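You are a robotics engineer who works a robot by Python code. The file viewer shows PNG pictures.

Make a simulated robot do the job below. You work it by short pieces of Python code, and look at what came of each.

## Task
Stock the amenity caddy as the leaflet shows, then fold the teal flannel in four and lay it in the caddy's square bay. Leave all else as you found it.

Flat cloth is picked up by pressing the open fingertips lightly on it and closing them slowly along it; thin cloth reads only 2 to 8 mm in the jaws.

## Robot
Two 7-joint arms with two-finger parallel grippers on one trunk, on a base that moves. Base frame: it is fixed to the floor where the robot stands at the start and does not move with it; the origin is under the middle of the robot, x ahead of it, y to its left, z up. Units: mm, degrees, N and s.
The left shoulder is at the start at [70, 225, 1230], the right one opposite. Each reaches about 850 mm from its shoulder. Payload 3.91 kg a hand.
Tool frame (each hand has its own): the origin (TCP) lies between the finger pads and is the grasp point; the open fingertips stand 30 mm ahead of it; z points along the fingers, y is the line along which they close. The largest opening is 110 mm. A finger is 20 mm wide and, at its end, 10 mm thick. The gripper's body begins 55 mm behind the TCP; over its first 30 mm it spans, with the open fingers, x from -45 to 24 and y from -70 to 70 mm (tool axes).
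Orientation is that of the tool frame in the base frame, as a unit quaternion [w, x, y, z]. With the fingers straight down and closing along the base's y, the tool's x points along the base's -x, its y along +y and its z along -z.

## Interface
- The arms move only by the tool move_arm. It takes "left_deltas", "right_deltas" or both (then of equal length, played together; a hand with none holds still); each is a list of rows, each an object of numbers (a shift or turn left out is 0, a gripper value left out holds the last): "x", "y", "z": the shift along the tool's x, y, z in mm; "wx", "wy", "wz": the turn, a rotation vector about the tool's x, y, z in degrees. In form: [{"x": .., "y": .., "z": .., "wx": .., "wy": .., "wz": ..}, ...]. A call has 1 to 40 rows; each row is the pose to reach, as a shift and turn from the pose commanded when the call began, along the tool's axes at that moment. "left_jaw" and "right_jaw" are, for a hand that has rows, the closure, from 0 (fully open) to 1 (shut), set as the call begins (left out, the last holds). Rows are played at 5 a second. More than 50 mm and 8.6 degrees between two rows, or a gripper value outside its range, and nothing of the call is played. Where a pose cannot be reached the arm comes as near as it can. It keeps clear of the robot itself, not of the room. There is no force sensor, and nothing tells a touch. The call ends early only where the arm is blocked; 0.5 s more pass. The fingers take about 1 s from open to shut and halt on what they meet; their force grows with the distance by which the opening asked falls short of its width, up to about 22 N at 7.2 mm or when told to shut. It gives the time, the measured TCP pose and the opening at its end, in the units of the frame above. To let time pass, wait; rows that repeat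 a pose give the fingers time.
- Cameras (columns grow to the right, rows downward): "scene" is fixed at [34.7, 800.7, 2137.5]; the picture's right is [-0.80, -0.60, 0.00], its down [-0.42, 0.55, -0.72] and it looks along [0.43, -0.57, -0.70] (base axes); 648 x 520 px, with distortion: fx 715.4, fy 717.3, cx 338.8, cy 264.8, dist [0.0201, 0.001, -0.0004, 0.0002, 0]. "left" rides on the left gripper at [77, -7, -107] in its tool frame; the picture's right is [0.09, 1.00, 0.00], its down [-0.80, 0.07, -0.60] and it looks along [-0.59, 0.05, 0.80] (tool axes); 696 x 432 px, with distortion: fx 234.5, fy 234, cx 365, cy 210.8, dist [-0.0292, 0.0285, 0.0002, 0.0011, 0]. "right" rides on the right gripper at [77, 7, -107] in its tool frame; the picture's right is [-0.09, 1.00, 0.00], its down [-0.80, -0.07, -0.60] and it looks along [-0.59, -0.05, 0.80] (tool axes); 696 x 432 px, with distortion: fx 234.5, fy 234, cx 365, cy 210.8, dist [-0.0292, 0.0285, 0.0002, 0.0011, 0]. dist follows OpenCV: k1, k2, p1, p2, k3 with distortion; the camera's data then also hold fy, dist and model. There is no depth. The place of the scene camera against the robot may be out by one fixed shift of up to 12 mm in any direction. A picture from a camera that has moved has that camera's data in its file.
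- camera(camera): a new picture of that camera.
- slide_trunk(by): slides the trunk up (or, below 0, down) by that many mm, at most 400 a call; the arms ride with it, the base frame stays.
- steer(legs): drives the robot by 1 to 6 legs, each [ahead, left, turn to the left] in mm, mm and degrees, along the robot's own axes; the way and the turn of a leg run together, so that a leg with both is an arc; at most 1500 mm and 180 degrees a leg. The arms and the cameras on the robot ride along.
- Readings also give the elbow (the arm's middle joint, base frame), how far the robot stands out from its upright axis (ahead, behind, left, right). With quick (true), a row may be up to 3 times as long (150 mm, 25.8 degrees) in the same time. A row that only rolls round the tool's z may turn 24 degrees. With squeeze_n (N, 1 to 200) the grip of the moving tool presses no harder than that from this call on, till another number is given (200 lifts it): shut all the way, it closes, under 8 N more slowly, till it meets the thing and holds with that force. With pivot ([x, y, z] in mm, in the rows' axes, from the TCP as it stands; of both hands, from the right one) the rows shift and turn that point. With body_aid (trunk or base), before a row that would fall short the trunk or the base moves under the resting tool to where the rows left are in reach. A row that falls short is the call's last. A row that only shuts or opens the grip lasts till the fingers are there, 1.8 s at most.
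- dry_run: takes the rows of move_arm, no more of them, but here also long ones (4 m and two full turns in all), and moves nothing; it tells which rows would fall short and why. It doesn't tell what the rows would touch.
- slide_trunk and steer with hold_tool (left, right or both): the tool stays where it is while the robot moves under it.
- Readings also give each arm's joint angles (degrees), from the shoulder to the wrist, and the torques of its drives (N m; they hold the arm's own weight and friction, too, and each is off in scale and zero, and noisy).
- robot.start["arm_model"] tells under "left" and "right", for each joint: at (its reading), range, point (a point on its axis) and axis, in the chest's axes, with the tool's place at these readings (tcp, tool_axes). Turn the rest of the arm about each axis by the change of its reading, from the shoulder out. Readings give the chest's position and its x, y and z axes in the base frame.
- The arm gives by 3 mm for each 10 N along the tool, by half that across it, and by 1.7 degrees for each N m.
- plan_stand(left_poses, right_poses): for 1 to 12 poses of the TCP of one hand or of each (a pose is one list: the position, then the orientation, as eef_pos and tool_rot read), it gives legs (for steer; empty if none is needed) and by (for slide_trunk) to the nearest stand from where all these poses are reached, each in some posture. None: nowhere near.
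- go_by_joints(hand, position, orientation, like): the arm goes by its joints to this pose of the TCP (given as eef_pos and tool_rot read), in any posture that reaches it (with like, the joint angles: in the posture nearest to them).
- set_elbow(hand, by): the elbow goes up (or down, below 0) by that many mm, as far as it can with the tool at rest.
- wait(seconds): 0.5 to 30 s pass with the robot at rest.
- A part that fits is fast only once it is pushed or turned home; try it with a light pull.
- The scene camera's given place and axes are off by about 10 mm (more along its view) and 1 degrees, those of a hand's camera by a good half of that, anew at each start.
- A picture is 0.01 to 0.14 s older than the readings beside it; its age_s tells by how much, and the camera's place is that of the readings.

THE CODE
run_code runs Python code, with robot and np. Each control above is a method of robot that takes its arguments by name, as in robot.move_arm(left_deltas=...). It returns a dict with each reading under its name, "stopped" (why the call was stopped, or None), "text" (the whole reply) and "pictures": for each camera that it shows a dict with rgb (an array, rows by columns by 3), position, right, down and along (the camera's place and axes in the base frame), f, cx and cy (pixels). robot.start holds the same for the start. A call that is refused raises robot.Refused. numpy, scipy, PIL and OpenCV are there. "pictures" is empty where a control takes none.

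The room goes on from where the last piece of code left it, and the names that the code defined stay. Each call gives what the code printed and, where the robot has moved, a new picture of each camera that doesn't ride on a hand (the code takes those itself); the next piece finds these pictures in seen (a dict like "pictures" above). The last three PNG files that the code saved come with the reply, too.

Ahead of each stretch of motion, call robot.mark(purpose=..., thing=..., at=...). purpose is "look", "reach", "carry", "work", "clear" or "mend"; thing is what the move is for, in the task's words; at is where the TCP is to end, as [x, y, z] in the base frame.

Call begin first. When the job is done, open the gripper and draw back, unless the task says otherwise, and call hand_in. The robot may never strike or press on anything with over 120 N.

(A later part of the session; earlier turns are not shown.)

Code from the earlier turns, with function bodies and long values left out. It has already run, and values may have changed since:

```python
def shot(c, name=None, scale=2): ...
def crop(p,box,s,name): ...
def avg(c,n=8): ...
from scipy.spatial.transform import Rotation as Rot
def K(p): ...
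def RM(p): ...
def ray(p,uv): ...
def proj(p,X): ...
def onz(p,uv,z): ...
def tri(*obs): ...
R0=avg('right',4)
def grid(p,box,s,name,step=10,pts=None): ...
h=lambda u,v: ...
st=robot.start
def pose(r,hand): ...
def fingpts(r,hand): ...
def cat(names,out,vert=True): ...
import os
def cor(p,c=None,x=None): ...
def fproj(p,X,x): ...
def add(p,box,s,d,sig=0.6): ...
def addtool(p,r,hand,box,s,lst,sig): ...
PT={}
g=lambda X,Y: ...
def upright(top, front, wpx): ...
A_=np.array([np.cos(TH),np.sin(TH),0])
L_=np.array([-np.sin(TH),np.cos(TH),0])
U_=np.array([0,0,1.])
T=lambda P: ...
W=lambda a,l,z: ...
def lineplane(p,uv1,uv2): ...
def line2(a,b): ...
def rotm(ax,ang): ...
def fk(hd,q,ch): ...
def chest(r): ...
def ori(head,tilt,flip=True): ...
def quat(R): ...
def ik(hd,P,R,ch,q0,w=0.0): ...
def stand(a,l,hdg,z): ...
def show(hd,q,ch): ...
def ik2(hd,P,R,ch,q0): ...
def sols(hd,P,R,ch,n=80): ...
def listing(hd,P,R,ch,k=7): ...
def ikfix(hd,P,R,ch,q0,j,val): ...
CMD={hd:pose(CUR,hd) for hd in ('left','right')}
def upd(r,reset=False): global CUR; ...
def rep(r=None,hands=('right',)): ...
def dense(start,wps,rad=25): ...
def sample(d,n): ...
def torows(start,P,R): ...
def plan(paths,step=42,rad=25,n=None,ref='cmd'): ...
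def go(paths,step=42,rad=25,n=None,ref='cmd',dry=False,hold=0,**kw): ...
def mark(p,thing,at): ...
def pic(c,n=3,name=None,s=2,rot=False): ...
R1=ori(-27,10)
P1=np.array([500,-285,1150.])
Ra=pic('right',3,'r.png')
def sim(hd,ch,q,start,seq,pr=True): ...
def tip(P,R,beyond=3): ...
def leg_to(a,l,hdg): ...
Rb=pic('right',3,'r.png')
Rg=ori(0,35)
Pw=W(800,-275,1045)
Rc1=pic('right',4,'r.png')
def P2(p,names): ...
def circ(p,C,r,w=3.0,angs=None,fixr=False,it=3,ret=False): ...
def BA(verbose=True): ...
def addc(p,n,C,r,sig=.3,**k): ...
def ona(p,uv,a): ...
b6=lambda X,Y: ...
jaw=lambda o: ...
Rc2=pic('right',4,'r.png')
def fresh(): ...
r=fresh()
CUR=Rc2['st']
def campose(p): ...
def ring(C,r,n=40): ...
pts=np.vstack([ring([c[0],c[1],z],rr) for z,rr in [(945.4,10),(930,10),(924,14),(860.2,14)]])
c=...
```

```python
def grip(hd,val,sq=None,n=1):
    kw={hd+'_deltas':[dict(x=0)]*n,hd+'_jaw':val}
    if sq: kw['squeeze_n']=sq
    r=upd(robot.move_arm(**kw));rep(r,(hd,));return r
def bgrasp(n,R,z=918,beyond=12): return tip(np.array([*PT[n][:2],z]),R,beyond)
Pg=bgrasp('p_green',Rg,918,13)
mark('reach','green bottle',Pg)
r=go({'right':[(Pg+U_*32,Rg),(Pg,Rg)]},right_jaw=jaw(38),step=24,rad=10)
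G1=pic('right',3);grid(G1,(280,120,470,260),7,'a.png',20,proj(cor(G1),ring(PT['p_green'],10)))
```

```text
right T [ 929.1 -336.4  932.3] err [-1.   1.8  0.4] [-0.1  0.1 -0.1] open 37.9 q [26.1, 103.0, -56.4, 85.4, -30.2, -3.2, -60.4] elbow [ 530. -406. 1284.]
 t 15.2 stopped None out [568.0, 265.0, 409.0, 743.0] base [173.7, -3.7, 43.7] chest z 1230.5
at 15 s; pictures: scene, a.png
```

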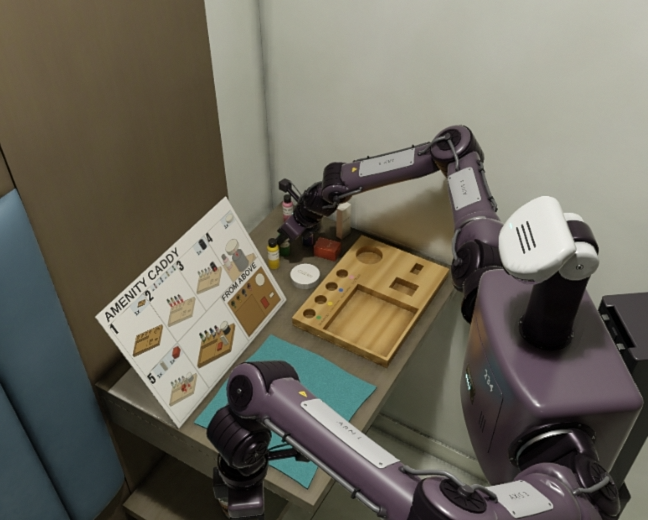

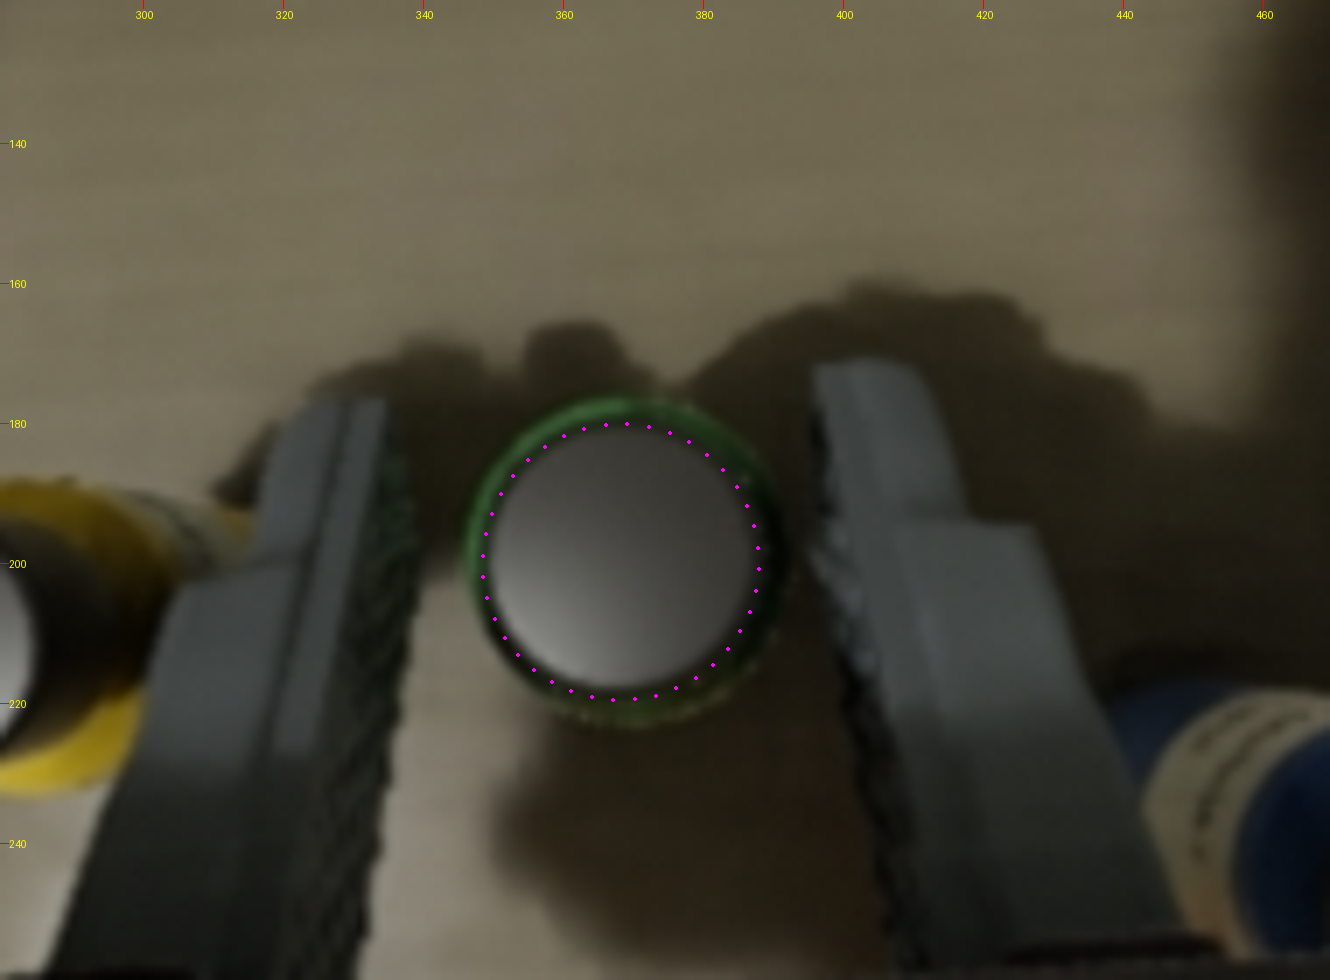

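```python
grip('right',1,16)
G2=pic('right',3)
def carry_to(Pg,src,dst,dz): 
    d=np.array(dst)-np.array(src);d[2]=dz;return Pg+d
Ph=carry_to(Pg,PT['p_green'],PT['c_green'],35)
mark('carry','green bottle',Ph-U_*30)
print(CUR['right_opening'])
if 22<CUR['right_opening']<31:
    r=go({'right':[(Pg+U_*35,Rg),(Pg+U_*55-A_*60,Rg),(Ph+U_*22+A_*25-L_*50,Rg),(Ph,Rg)]},step=36)
    G3=pic('right',4,'r.png')
    grid(G3,(280,120,520,270),7,'a.png',20,proj(cor(G3),np.vstack([ring(PT[n],15) for n in('c_green','c_yellow','c_blue','c_pink')])))
```

```text
right T [ 928.9 -335.7  933.1] err [-1.2  2.4  1.2] [0.3 0.  0. ] open 27.0 q [26.1, 103.1, -56.6, 85.3, -29.9, -2.8, -60.2] elbow [ 530. -406. 1284.]
 t 17.0 stopped None out [568.0, 265.0, 409.0, 743.0] base [173.7, -3.7, 43.7] chest z 1230.5
27.0
right T [ 750.2 -168.8  967.6] err [1.2 1.5 0.7] [0.3 0.  0. ] open 27.0 q [30.1, 112.3, -50.9, 133.5, -47.2, -30.0, -28.4] elbow [ 498. -413. 1323.]
 t 19.8 stopped None out [567.0, 265.0, 409.0, 583.0] base [173.7, -3.7, 43.7] chest z 1231.0
at 20 s; pictures: scene, r.png, a.png
```

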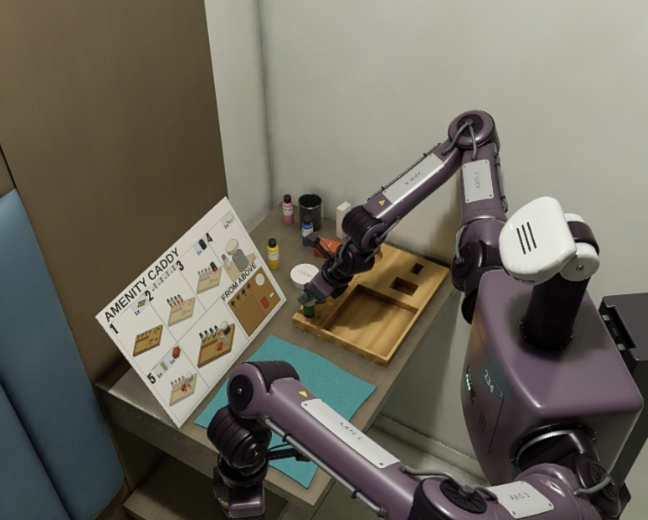

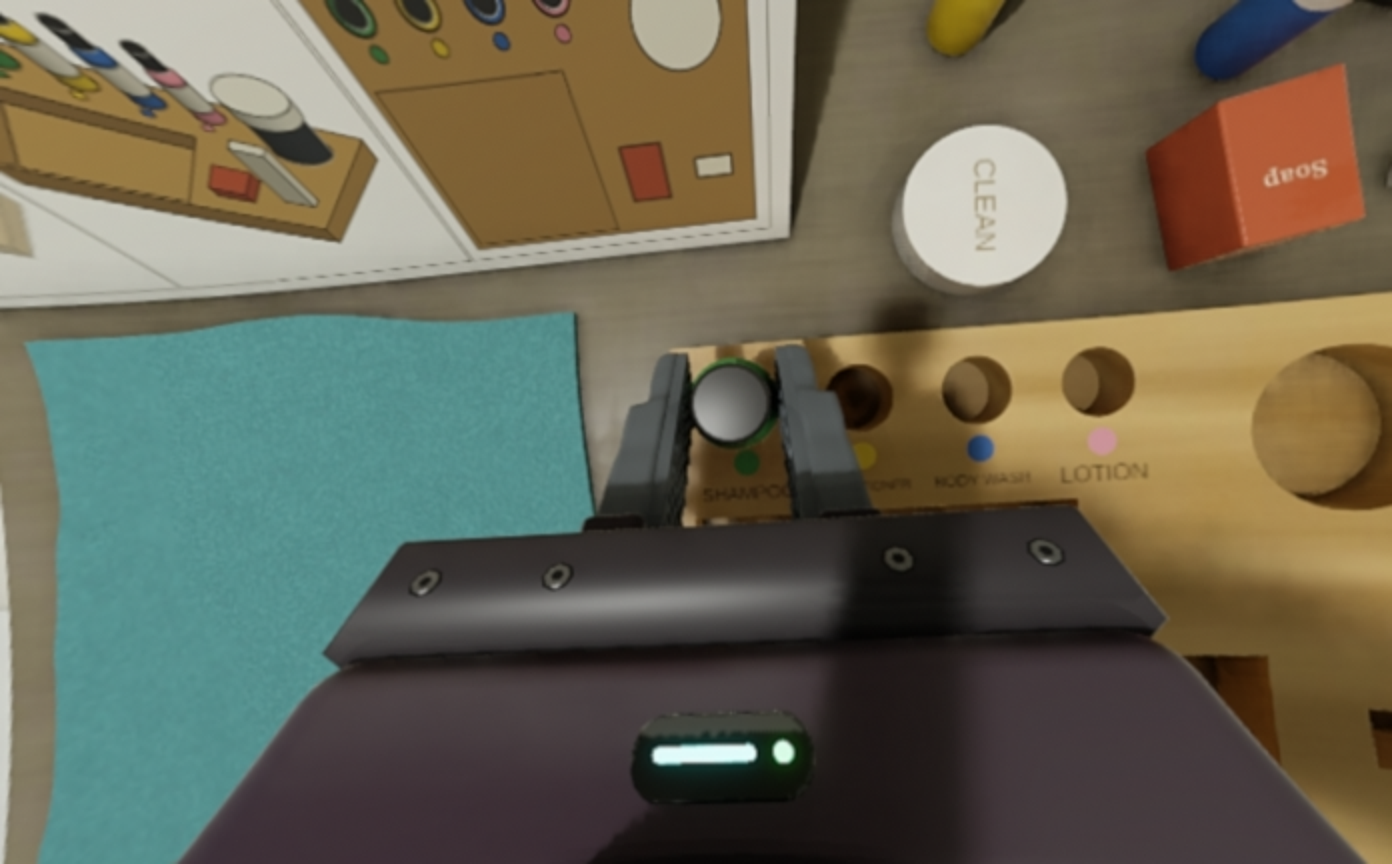

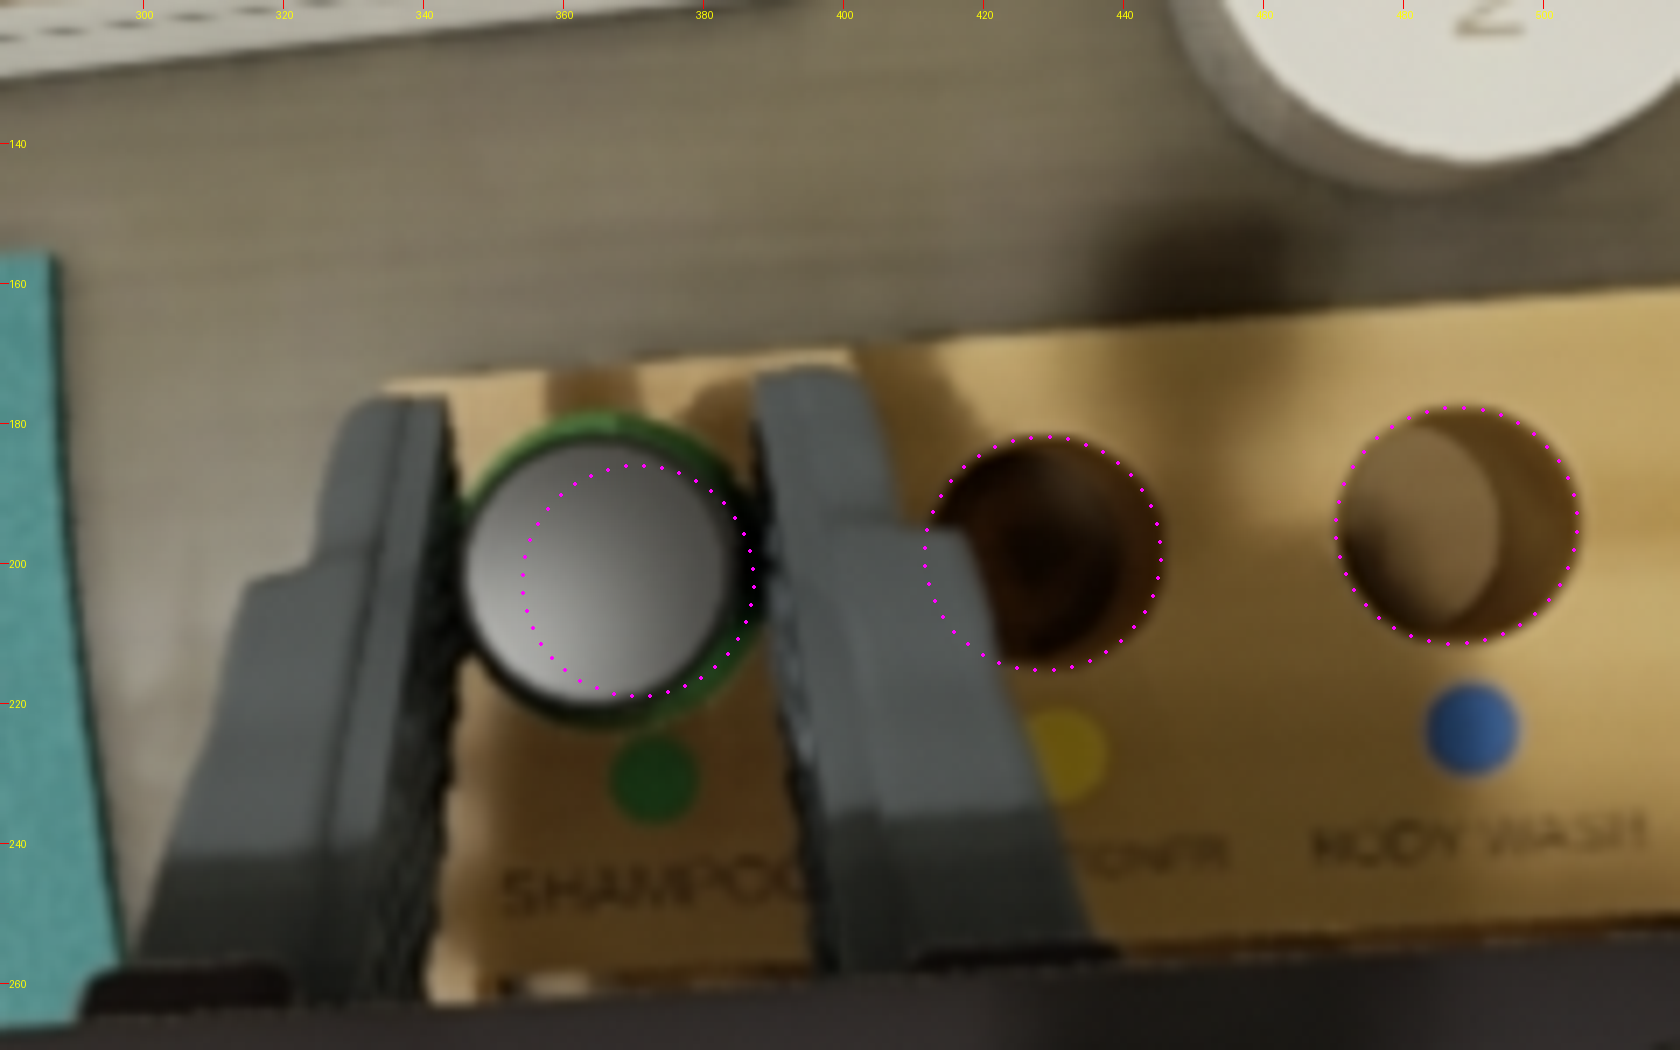

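```python
def rel(p,C): return (T(C)-T(cor(p)['position'])).round(2)
for p,dz in ((G1,0),(G2,0),(G3,35)):
    zc=cor(p)['position'][2]-(cor(G1)['position'][2]-945.4)
    uv=(368,199) if p is G1 else (364.5,201)
    C,rr,e,uv=circ(p,onz(cor(p),uv,zc),9.6,w=1.8);C2,r2,e2,uv2=circ(p,[C[0],C[1],zc-21],14,w=2,angs=np.r_[-50:50:5,130:230:5])
    print('cap',rel(p,C),round(rr,2),round(e,2),uv,'body',rel(p,C2),round(r2,2),round(e2,2),uv2)
HN=('c_green','c_yellow','c_blue','c_pink')
for n in HN[1:]:
    C,rr,e,uv=circ(G3,PT[n],15,w=2,angs=np.arange(-200,60,6) if n=='c_yellow' else None);print(n,T(C),rr,e,T(PT[n]))
print('dot',T(circ(G3,PT['c_green']-26*A_,6,w=2)[0]),T(circ(G3,PT['c_blue']-26*A_,6,w=2)[0]),T(circ(G3,PT['c_pink']-26*A_,6,w=2)[0]))
for z in (862,864,866,868): print(z,T(circ(G3,[*PT['c_pink'][:2],z],15,w=2.5,angs=np.arange(-140,-40,5),fixr=True)[0]),T(circ(G3,[*PT['c_well'][:2],z],34,w=2.5,angs=np.arange(-140,-40,5),fixr=True)[0]))
print(T(PT['c_well']),'cam',T(cor(G3)['position']))
for p,n in((G1,'1'),(G2,'2'),(G3,'3')):grid(p,(335,165,405,235),9,n+'.png',10)
cat(['1.png','2.png','3.png'],'a.png',False)
for n in '123':os.remove(n+'.png')
```

```text
cap [   1.97    4.   -118.82] 9.41 0.06 [367.97 199.19] body [   1.87    3.72 -139.82] 14.03 0.14 [369.68 199.83]
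cap [   1.29    6.46 -118.82] 9.4 0.06 [364.26 201.27] body [   1.71    6.38 -139.82] 13.65 0.11 [366.29 200.82]
cap [   1.17    6.41 -118.82] 9.31 0.03 [364.44 201.41] body [   1.32    6.35 -139.82] 13.52 0.07 [366.44 201.36]
c_yellow [ 758.85 -222.99  885.39] 15.013779846082915 0.09967513329342736 [ 758.78 -222.36  885.39]
c_blue [ 758.88 -274.74  885.39] 15.154509316768486 0.08497650789821964 [ 758.83 -274.44  885.39]
c_pink [ 758.93 -326.65  885.39] 15.191511475049666 0.08243656490314244 [ 758.72 -326.58  885.39]
dot [ 732.79 -170.76  885.39] [ 732.74 -275.14  885.39] [ 732.67 -327.28  885.39]
862 [ 758.65 -328.56  862.  ] [ 729.02 -420.36  862.  ]
864 [ 758.65 -327.14  864.  ] [ 732.43 -421.69  864.  ]
866 [ 758.66 -325.72  866.  ] [ 732.7  -419.28  866.  ]
868 [ 758.66 -324.28  868.  ] [ 730.96 -421.35  868.  ]
[ 732.67 -420.74  885.39] cam [ 758.05 -176.3  1098.53]
at 20 s; pictures: a.png
```

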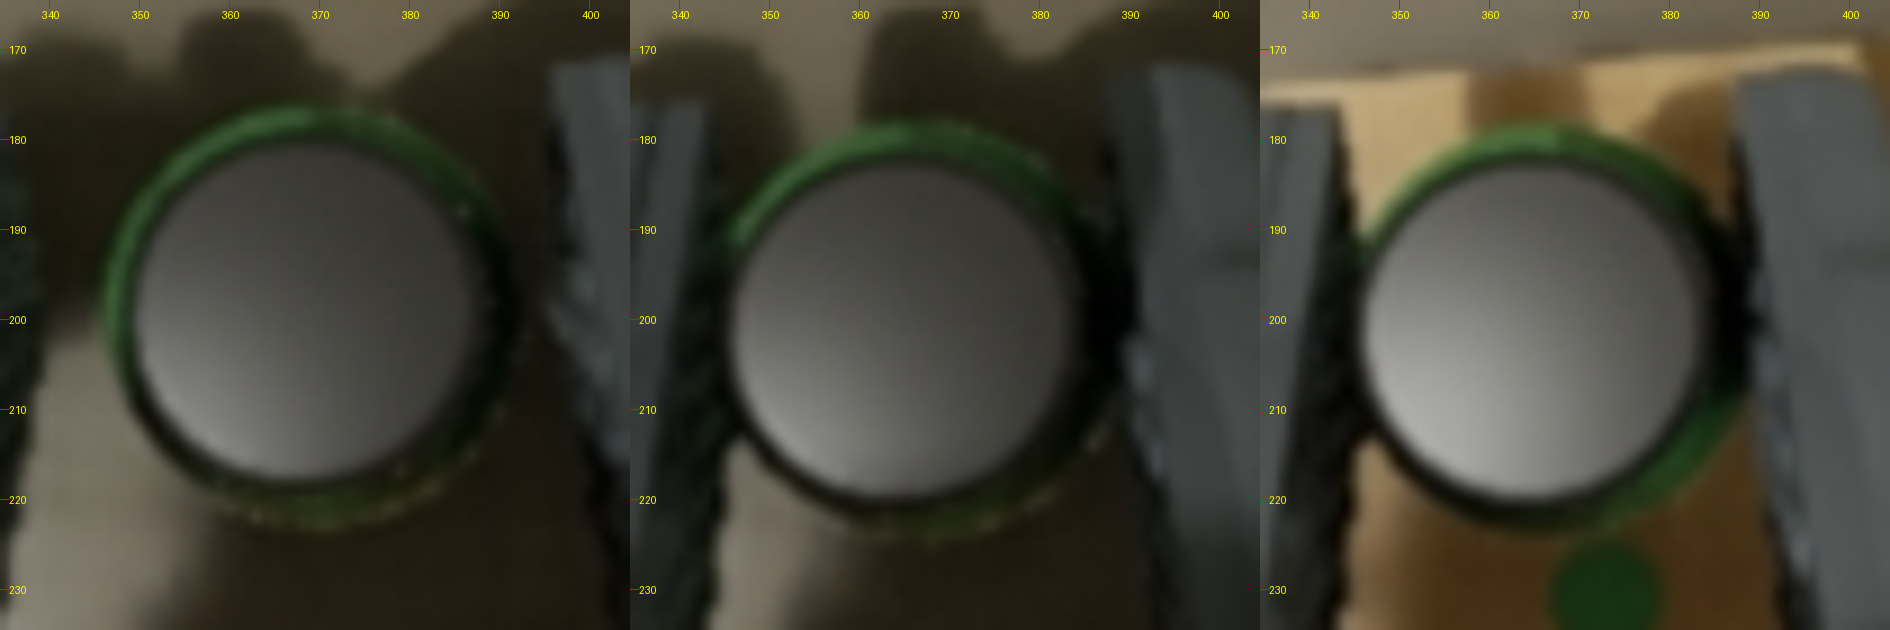

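```python
P=CMD['right'][0]+W(-.6,-.9,0)
r=go({'right':[(P-U_*5,Rg),(P-U_*29,Rg)]},n=6,rad=2)
print(r['right_joint torques'],G3['st']['right_joint torques'])
G4=pic('right',3)
zc=cor(G4)['position'][2]-118.82
C,rr,e,uv=circ(G4,onz(cor(G4),(364.5,201),zc),9.4,w=1.8);print(T(C),rr,uv,T(cor(G4)['position']))
for n in HN[2:]:
    C,rr,e,uv=circ(G4,PT[n],15,w=2);print(n,T(C),rr,e,T(PT[n]))
grid(G4,(280,120,520,270),5,'a.png',20)
S=pic('scene',3);grid(S,(280,260,370,340),9,'b.png',10)
```

```text
right T [ 749.4 -170.4  936.7] err [ 1.   0.8 -1.2] [ 0.2  0.  -0.1] open 27.0 q [27.5, 110.0, -54.6, 131.8, -41.4, -33.8, -31.7] elbow [ 512. -412. 1310.]
 t 21.2 stopped None out [568.0, 265.0, 409.0, 586.0] base [173.7, -3.7, 43.7] chest z 1231.0
[5.34, 9.34, 5.87, -0.55, 0.47, -0.62, 0.1] [5.96, 9.99, 5.52, -1.51, 0.65, -0.46, 0.07]
[ 757.76 -169.71  952.32] 9.333588853428742 [364.43 201.28] [ 756.27 -175.99 1071.14]
c_blue [ 758.82 -273.17  885.39] 15.27806083074113 0.07072262899302739 [ 758.83 -274.44  885.39]
c_pink [ 758.76 -325.41  885.39] 15.251949238296504 0.06066769956649143 [ 758.72 -326.58  885.39]
at 21 s; pictures: scene, a.png, b.png
```

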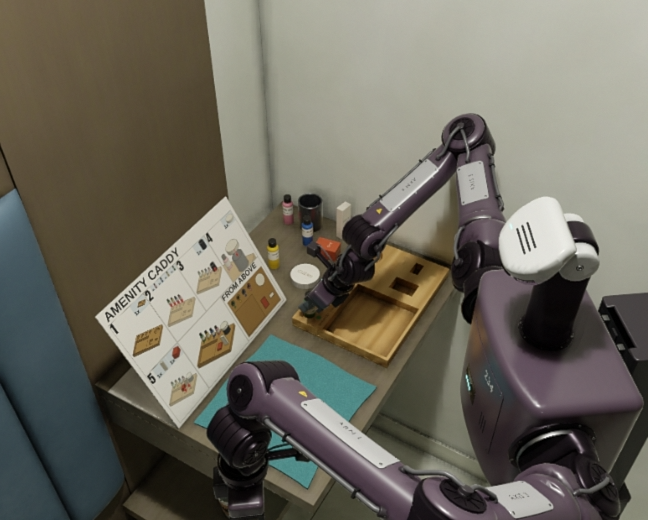

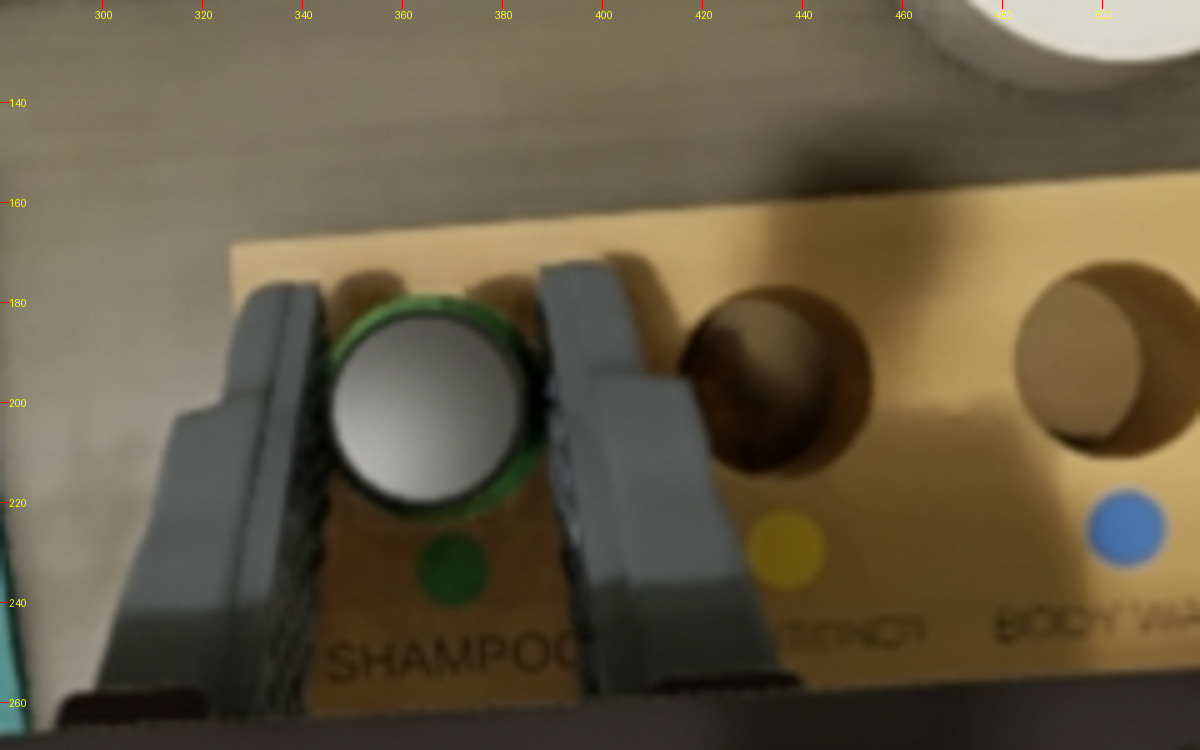

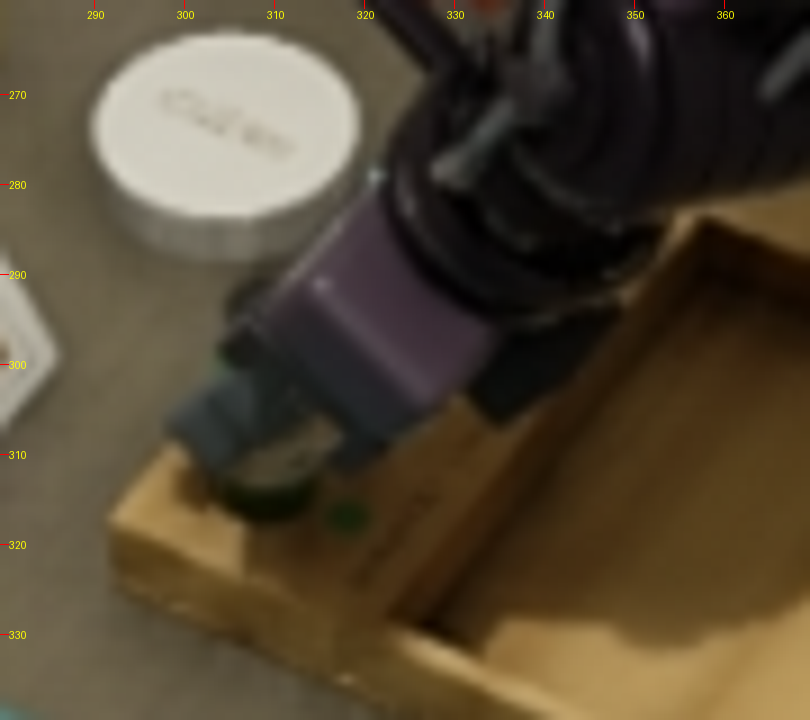

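```python
CMD['right']=(CMD['right'][0]+W(0,1.4,.4),CMD['right'][1])
P=CMD['right'][0].copy();mark('clear','green bottle',P+U_*60)
grip('right',jaw(38))
Pg=bgrasp('p_yellow',Rg,918,13)-L_*.4
mark('reach','yellow bottle',Pg)
r=go({'right':[(P+U_*68,Rg),(W(810,-275,1003),Rg),(Pg+U_*62-A_*5,Rg),(Pg+U_*40,Rg)]},step=42,rad=16)
Y0=pic('right',3,'r.png')
print(T(circ(Y0,PT['p_yellow'],9.6,w=2.5)[0]),T(PT['p_yellow']),rel(Y0,circ(Y0,PT['p_yellow'],9.6,w=2.5)[0]))
```

```text
right T [ 749.  -170.7  939.1] err [ 0.5 -0.8  0.8] [-0.2 -0.1 -0. ] open 37.8 q [27.4, 109.6, -54.2, 131.8, -42.2, -34.2, -31.5] elbow [ 511. -409. 1310.]
 t 22.0 stopped None out [568.0, 265.0, 409.0, 586.0] base [173.7, -3.7, 43.7] chest z 1231.0
right T [ 926.8 -287.2  971.5] err [-0.4 -1.9 -0.4] [-0.2 -0.1 -0. ] open 37.8 q [28.4, 103.1, -48.5, 91.7, -40.5, -8.4, -57.4] elbow [ 524. -407. 1287.]
 t 24.4 stopped None out [568.0, 265.0, 409.0, 701.0] base [173.7, -3.7, 43.7] chest z 1229.8
[ 937.11 -284.51  945.41] [ 936.96 -284.82  945.41] [   2.36    7.83 -159.52]
at 24 s; pictures: scene, r.png
```

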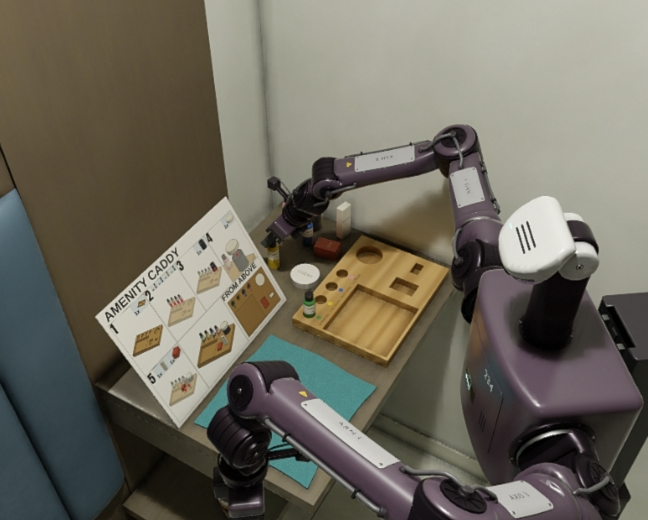

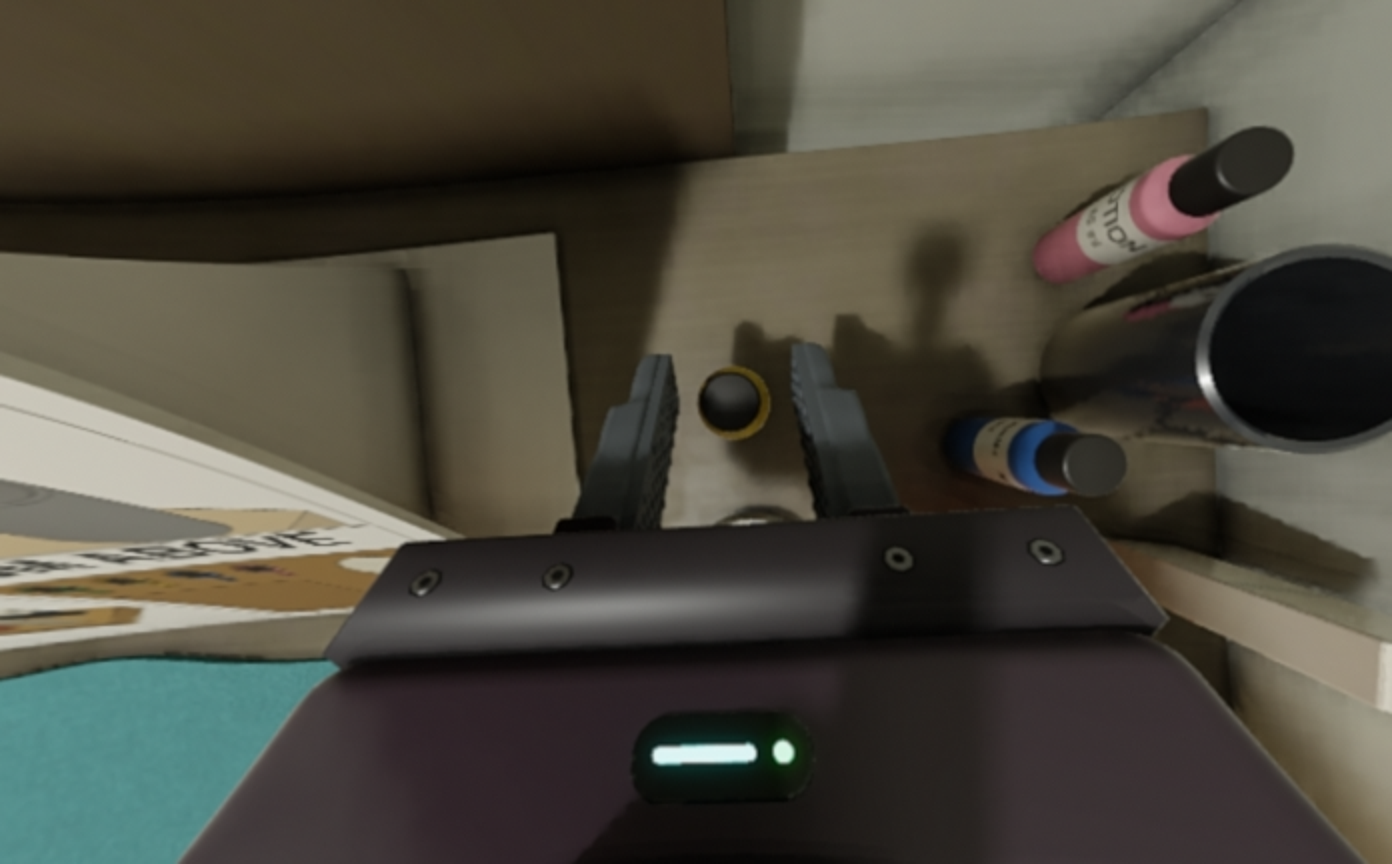

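```python
def inhand(p,zrel=-118.82):
    zc=cor(p)['position'][2]+zrel
    C,rr,e,uv=circ(p,onz(cor(p),(364.5,201),zc),9.4,w=2.5);C2,r2,e2,uv2=circ(p,[C[0],C[1],zc-21],13.7,w=2,angs=np.r_[-50:50:5,130:230:5])
    print('cap',T(C).round(2),rel(p,C),round(rr,2),round(e,2),uv,'body',rel(p,C2),round(r2,2),round(e2,2));return C,C2
def holes(p,names):
    d=[]
    for n in names:
        if n.endswith('dot'): 
            Q=PT['c_'+n[:-3]]+W(-26,-.4,0);C,rr,e,uv=circ(p,Q,6,w=2)
        else: Q=PT['c_'+n];C,rr,e,uv=circ(p,Q,15.1,w=2)
        print(n,T(C-Q)[:2],round(rr,2),round(e,2));d.append(C-Q)
    return np.median(d,0)
Pg=Pg+L_*1.2
r=go({'right':[(Pg,Rg)]},n=3)
grip('right',1,16)
Ph=carry_to(Pg,PT['p_yellow'],PT['c_yellow'],35)
mark('carry','yellow bottle',Ph-U_*30)
if 22<CUR['right_opening']<31:
    r=go({'right':[(Pg+U_*35,Rg),(Pg+U_*52-A_*50,Rg),(Ph+U_*17+A_*45-L_*14,Rg),(Ph,Rg)]},step=36)
    Y1=pic('right',4);grid(Y1,(240,120,560,270),5,'a.png',20)
    C,C2=inhand(Y1);d=holes(Y1,['blue','pink','yellowdot','pinkdot']);print(T(PT['c_yellow']+d-C),T(PT['c_yellow']+d-C2))
```

```text
right T [ 927.1 -285.6  931.3] err [-0.1 -1.6 -0.6] [-0.1 -0.1  0. ] open 37.8 q [26.0, 99.8, -51.0, 89.9, -35.6, -10.4, -58.3] elbow [ 537. -402. 1268.]
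 t 25.5 stopped None out [568.0, 265.0, 409.0, 700.0] base [173.7, -3.7, 43.7] chest z 1229.8
right T [ 928.3 -284.3  933.3] err [ 1.1 -0.3  1.4] [-0.1  0.3  0. ] open 27.1 q [26.1, 99.5, -50.7, 89.4, -36.2, -10.0, -58.5] elbow [ 536. -403. 1265.]
 t 26.9 stopped None out [568.0, 265.0, 409.0, 700.0] base [173.7, -3.7, 43.7] chest z 1229.8
right T [ 748.8 -222.2  966.1] err [-0.3 -0.7 -0.8] [-0.2  0.3 -0. ] open 27.1 q [33.2, 122.8, -62.9, 133.0, -33.2, -24.2, -38.4] elbow [ 461. -416. 1360.]
 t 29.3 stopped None out [568.0, 265.0, 409.0, 558.0] base [173.7, -3.7, 43.7] chest z 1231.7
cap [ 760.17 -222.85  980.2 ] [   2.17    6.21 -118.82] 9.66 0.15 [363.94 199.02] body [   1.14    5.62 -139.82] 13.44 0.14
blue [0.44 0.12] 15.07 0.17
pink [0.74 0.38] 15.23 0.09
yellowdot [0.31 0.83] 6.07 0.09
pinkdot [0.58 0.36] 6.05 0.09
[ -0.87   0.88 -94.81] [  0.17   1.46 -73.81]
at 29 s; pictures: scene, a.png
```

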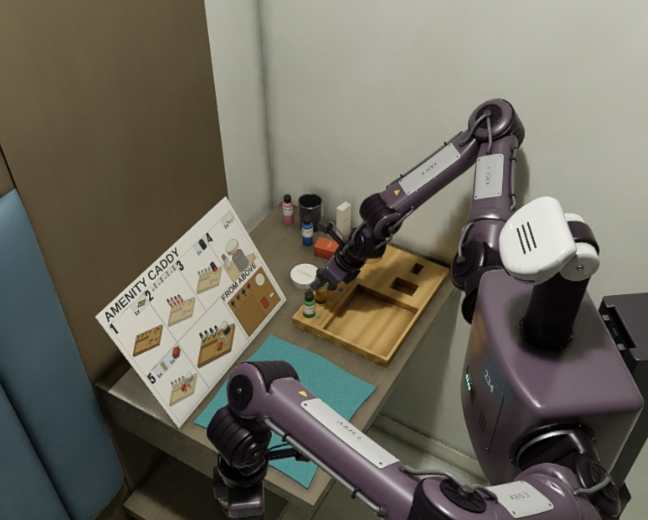

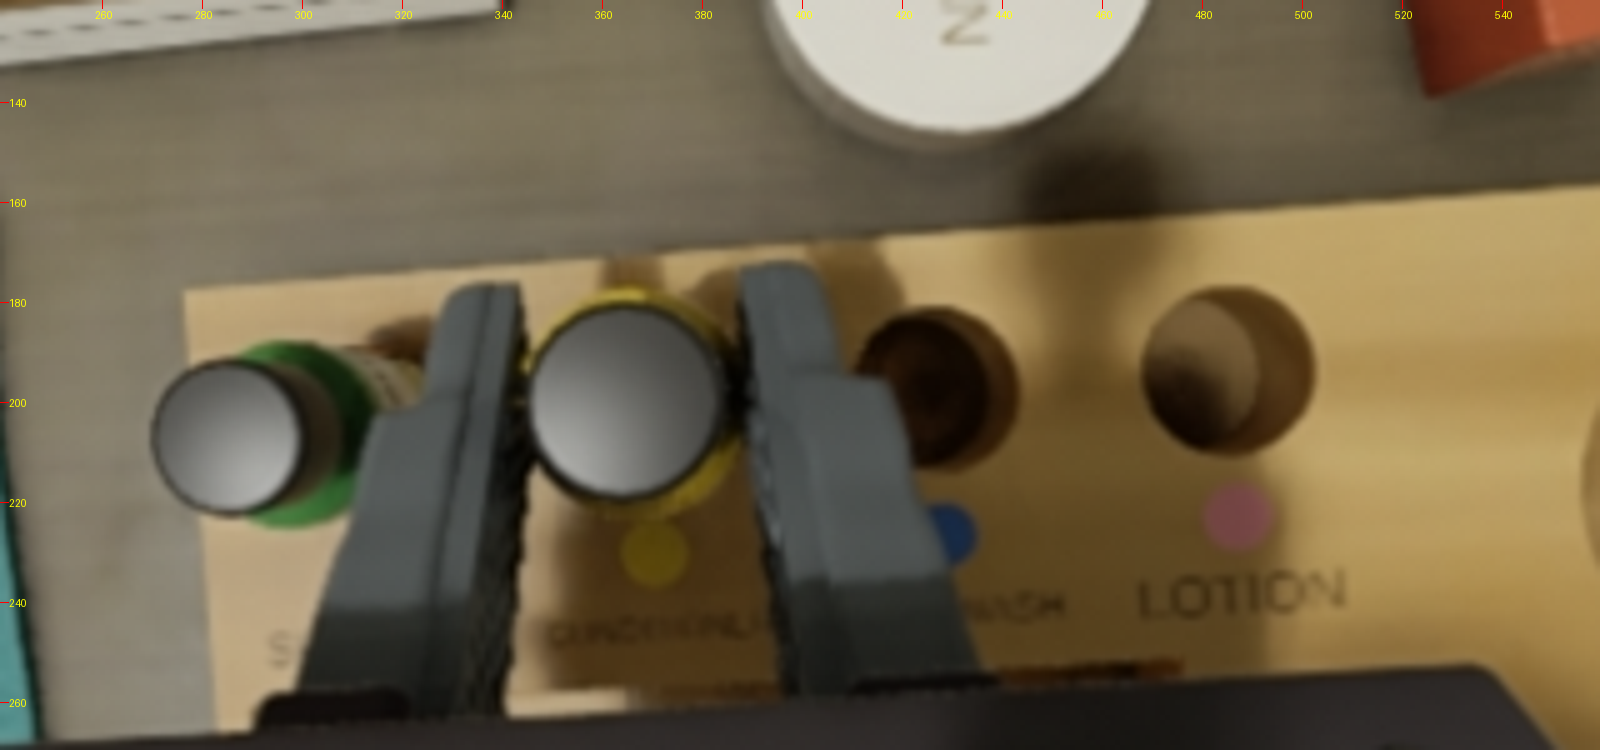

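```python
def lower(dl,da,R,dz=29.3):
    P=CMD['right'][0]+W(da,dl,0)
    return go({'right':[(P-U_*5,R),(P-U_*dz,R)]},n=6,rad=2)
def seated(p0,zrel=-118.82):
    p=pic('right',3);f=lambda q:circ(q,onz(cor(q),(364.5,201),cor(q)['position'][2]+zrel),9.4,w=2.5)
    a,b=f(p0),f(p);e=pose(CUR,'right')[0]-CMD['right'][0]
    ok=np.linalg.norm(a[3]-b[3])<2.5 and abs(a[1]-b[1])<.35 and e[2]<2.6 and not CUR['stopped']
    print('cap px',a[3],b[3],'r',a[1],b[1],'ok',ok);return ok,p
lower(.7,-.7,Rg)
ok,Y2=seated(Y1)
if ok:
    P=CMD['right'][0].copy();mark('clear','yellow bottle',P+U_*60)
    grip('right',jaw(36))
    Rb_=ori(-15,35);Pg=bgrasp('p_blue',Rb_,919,13)
    mark('reach','blue bottle',Pg)
    r=go({'right':[(P+U_*68,Rg),(Pg+U_*66-A_*15+L_*12,Rb_),(Pg+U_*42,Rb_)]},step=42,rad=16)
    B0=pic('right',3,'r.png')
    C=circ(B0,PT['p_blue'],9.6,w=2.5)[0];print(T(C),T(PT['p_blue']),Rb_[:,1]@(C-cor(B0)['position']))
```

```text
right T [ 748.3 -221.6  937. ] err [ 0.  -0.7 -0.6] [-0.1  0.1 -0.1] open 27.1 q [31.0, 118.8, -66.0, 131.1, -28.8, -28.1, -40.8] elbow [ 479. -417. 1343.]
 t 30.8 stopped None out [568.0, 265.0, 409.0, 564.0] base [173.7, -3.7, 43.7] chest z 1231.7
cap px [363.94 199.02] [363.98 199.  ] r 9.660190039828537 9.644860786143196 ok True
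right T [ 747.5 -220.3  938.2] err [-0.8  0.6  0.6] [-0.2  0.2 -0.1] open 35.9 q [31.0, 119.0, -66.1, 131.2, -28.8, -28.1, -40.7] elbow [ 478. -417. 1345.]
 t 31.6 stopped None out [568.0, 265.0, 409.0, 564.0] base [173.7, -3.7, 43.7] chest z 1231.7
right T [ 899.1 -402.6  973.4] err [ 0.1 -1.7 -1.5] [-0.3  0.1  0.1] open 35.9 q [29.1, 112.9, -60.8, 90.3, -34.1, -4.3, -46.3] elbow [ 497. -412. 1321.]
 t 34.1 stopped None out [568.0, 265.0, 409.0, 776.0] base [173.7, -3.7, 43.7] chest z 1231.2
[ 909.63 -402.64  945.41] [ 908.33 -403.42  945.41] -6.240082697032123
at 34 s; pictures: scene, r.png
```

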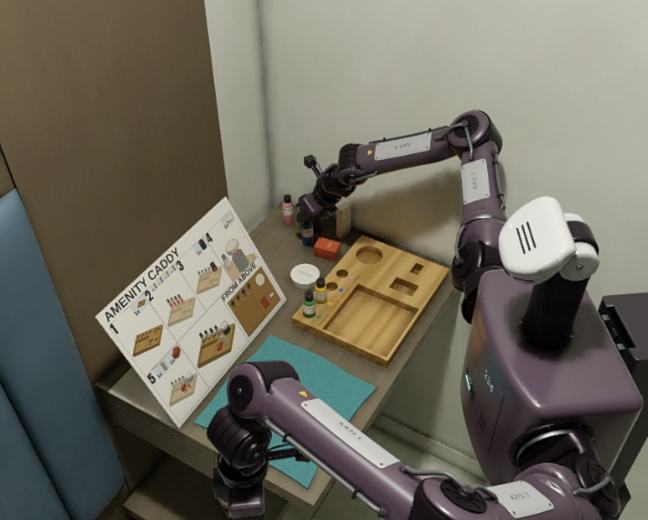

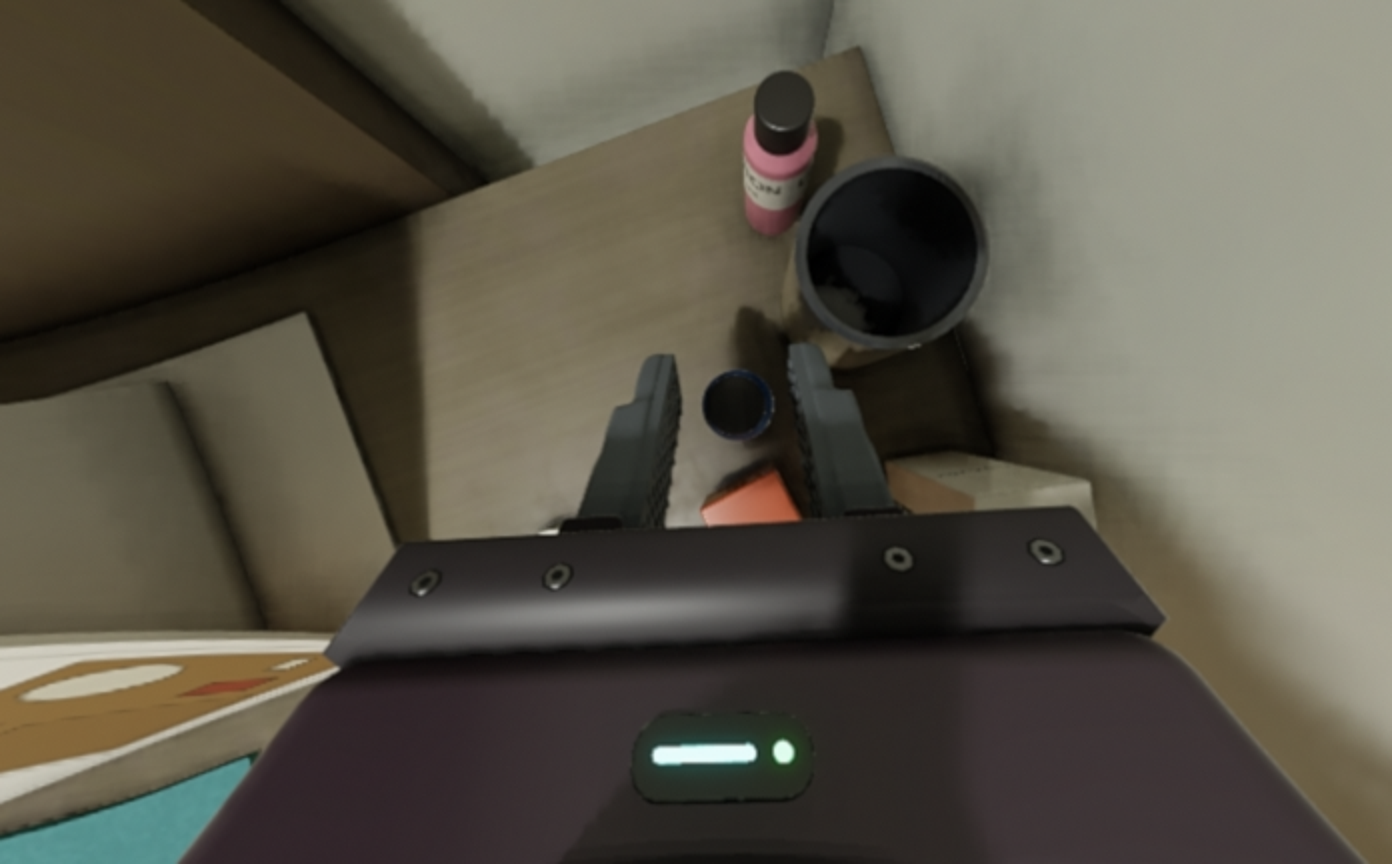

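```python
def moved(Pg,R,src,dst,dz,R2):
    s=np.array(src,float).copy();d=np.array(dst,float).copy();d[2]=s[2]+dz
    return d+R2@R.T@(Pg-s)
r=go({'right':[(Pg,Rb_)]},n=3)
grip('right',1,16)
Ph=moved(Pg,Rb_,PT['p_blue'],PT['c_blue'],35,Rg)
mark('carry','blue bottle',Ph-U_*30)
if 22<CUR['right_opening']<31:
    r=go({'right':[(Pg+U_*40,Rb_),(Pg+U_*58-A_*30+L_*28,ori(-12,35)),(Ph+U_*22+A_*25-L_*22,Rg),(Ph,Rg)]},step=36)
    B1=pic('right',4);grid(B1,(200,120,600,270),4,'a.png',20)
    C,C2=inhand(B1,-119.8);d=holes(B1,['pink','bluedot','pinkdot']);print(T(PT['c_blue']+d-C),T(PT['c_blue']+d-C2))
```

```text
right T [ 899.8 -401.7  932.1] err [ 0.9 -0.8 -0.8] [-0.3  0.1  0.1] open 35.9 q [27.3, 108.8, -64.1, 88.2, -29.2, -6.5, -46.4] elbow [ 512. -407. 1306.]
 t 35.1 stopped None out [568.0, 265.0, 409.0, 776.0] base [173.7, -3.7, 43.7] chest z 1230.1
right T [ 899.6 -401.7  931.3] err [ 0.6 -0.8 -1.6] [-0.1  0.1  0. ] open 26.7 q [27.3, 108.8, -64.1, 88.1, -29.1, -6.3, -46.3] elbow [ 512. -407. 1306.]
 t 36.8 stopped None out [568.0, 265.0, 408.0, 773.0] base [173.7, -3.7, 43.7] chest z 1230.0
right T [ 749.8 -276.   968.1] err [ 0.7 -1.6  0.2] [-0.3  0.  -0.3] open 26.7 q [34.7, 129.9, -72.0, 130.4, -23.1, -17.9, -46.6] elbow [ 428. -413. 1381.]
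 t 39.6 stopped None out [568.0, 265.0, 409.0, 586.0] base [173.7, -3.7, 43.7] chest z 1231.0
cap [ 759.37 -275.27  981.43] [   1.23    5.79 -119.8 ] 9.45 0.06 [364.33 201.43] body [   1.25    5.64 -140.8 ] 13.61 0.06
pink [0.89 0.6 ] 15.13 0.1
bluedot [0.72 1.14] 5.83 0.09
pinkdot [0.31 2.02] 6.82 0.18
[  0.18   1.97 -96.04] [  0.16   2.12 -75.04]
at 40 s; pictures: scene, a.png
```

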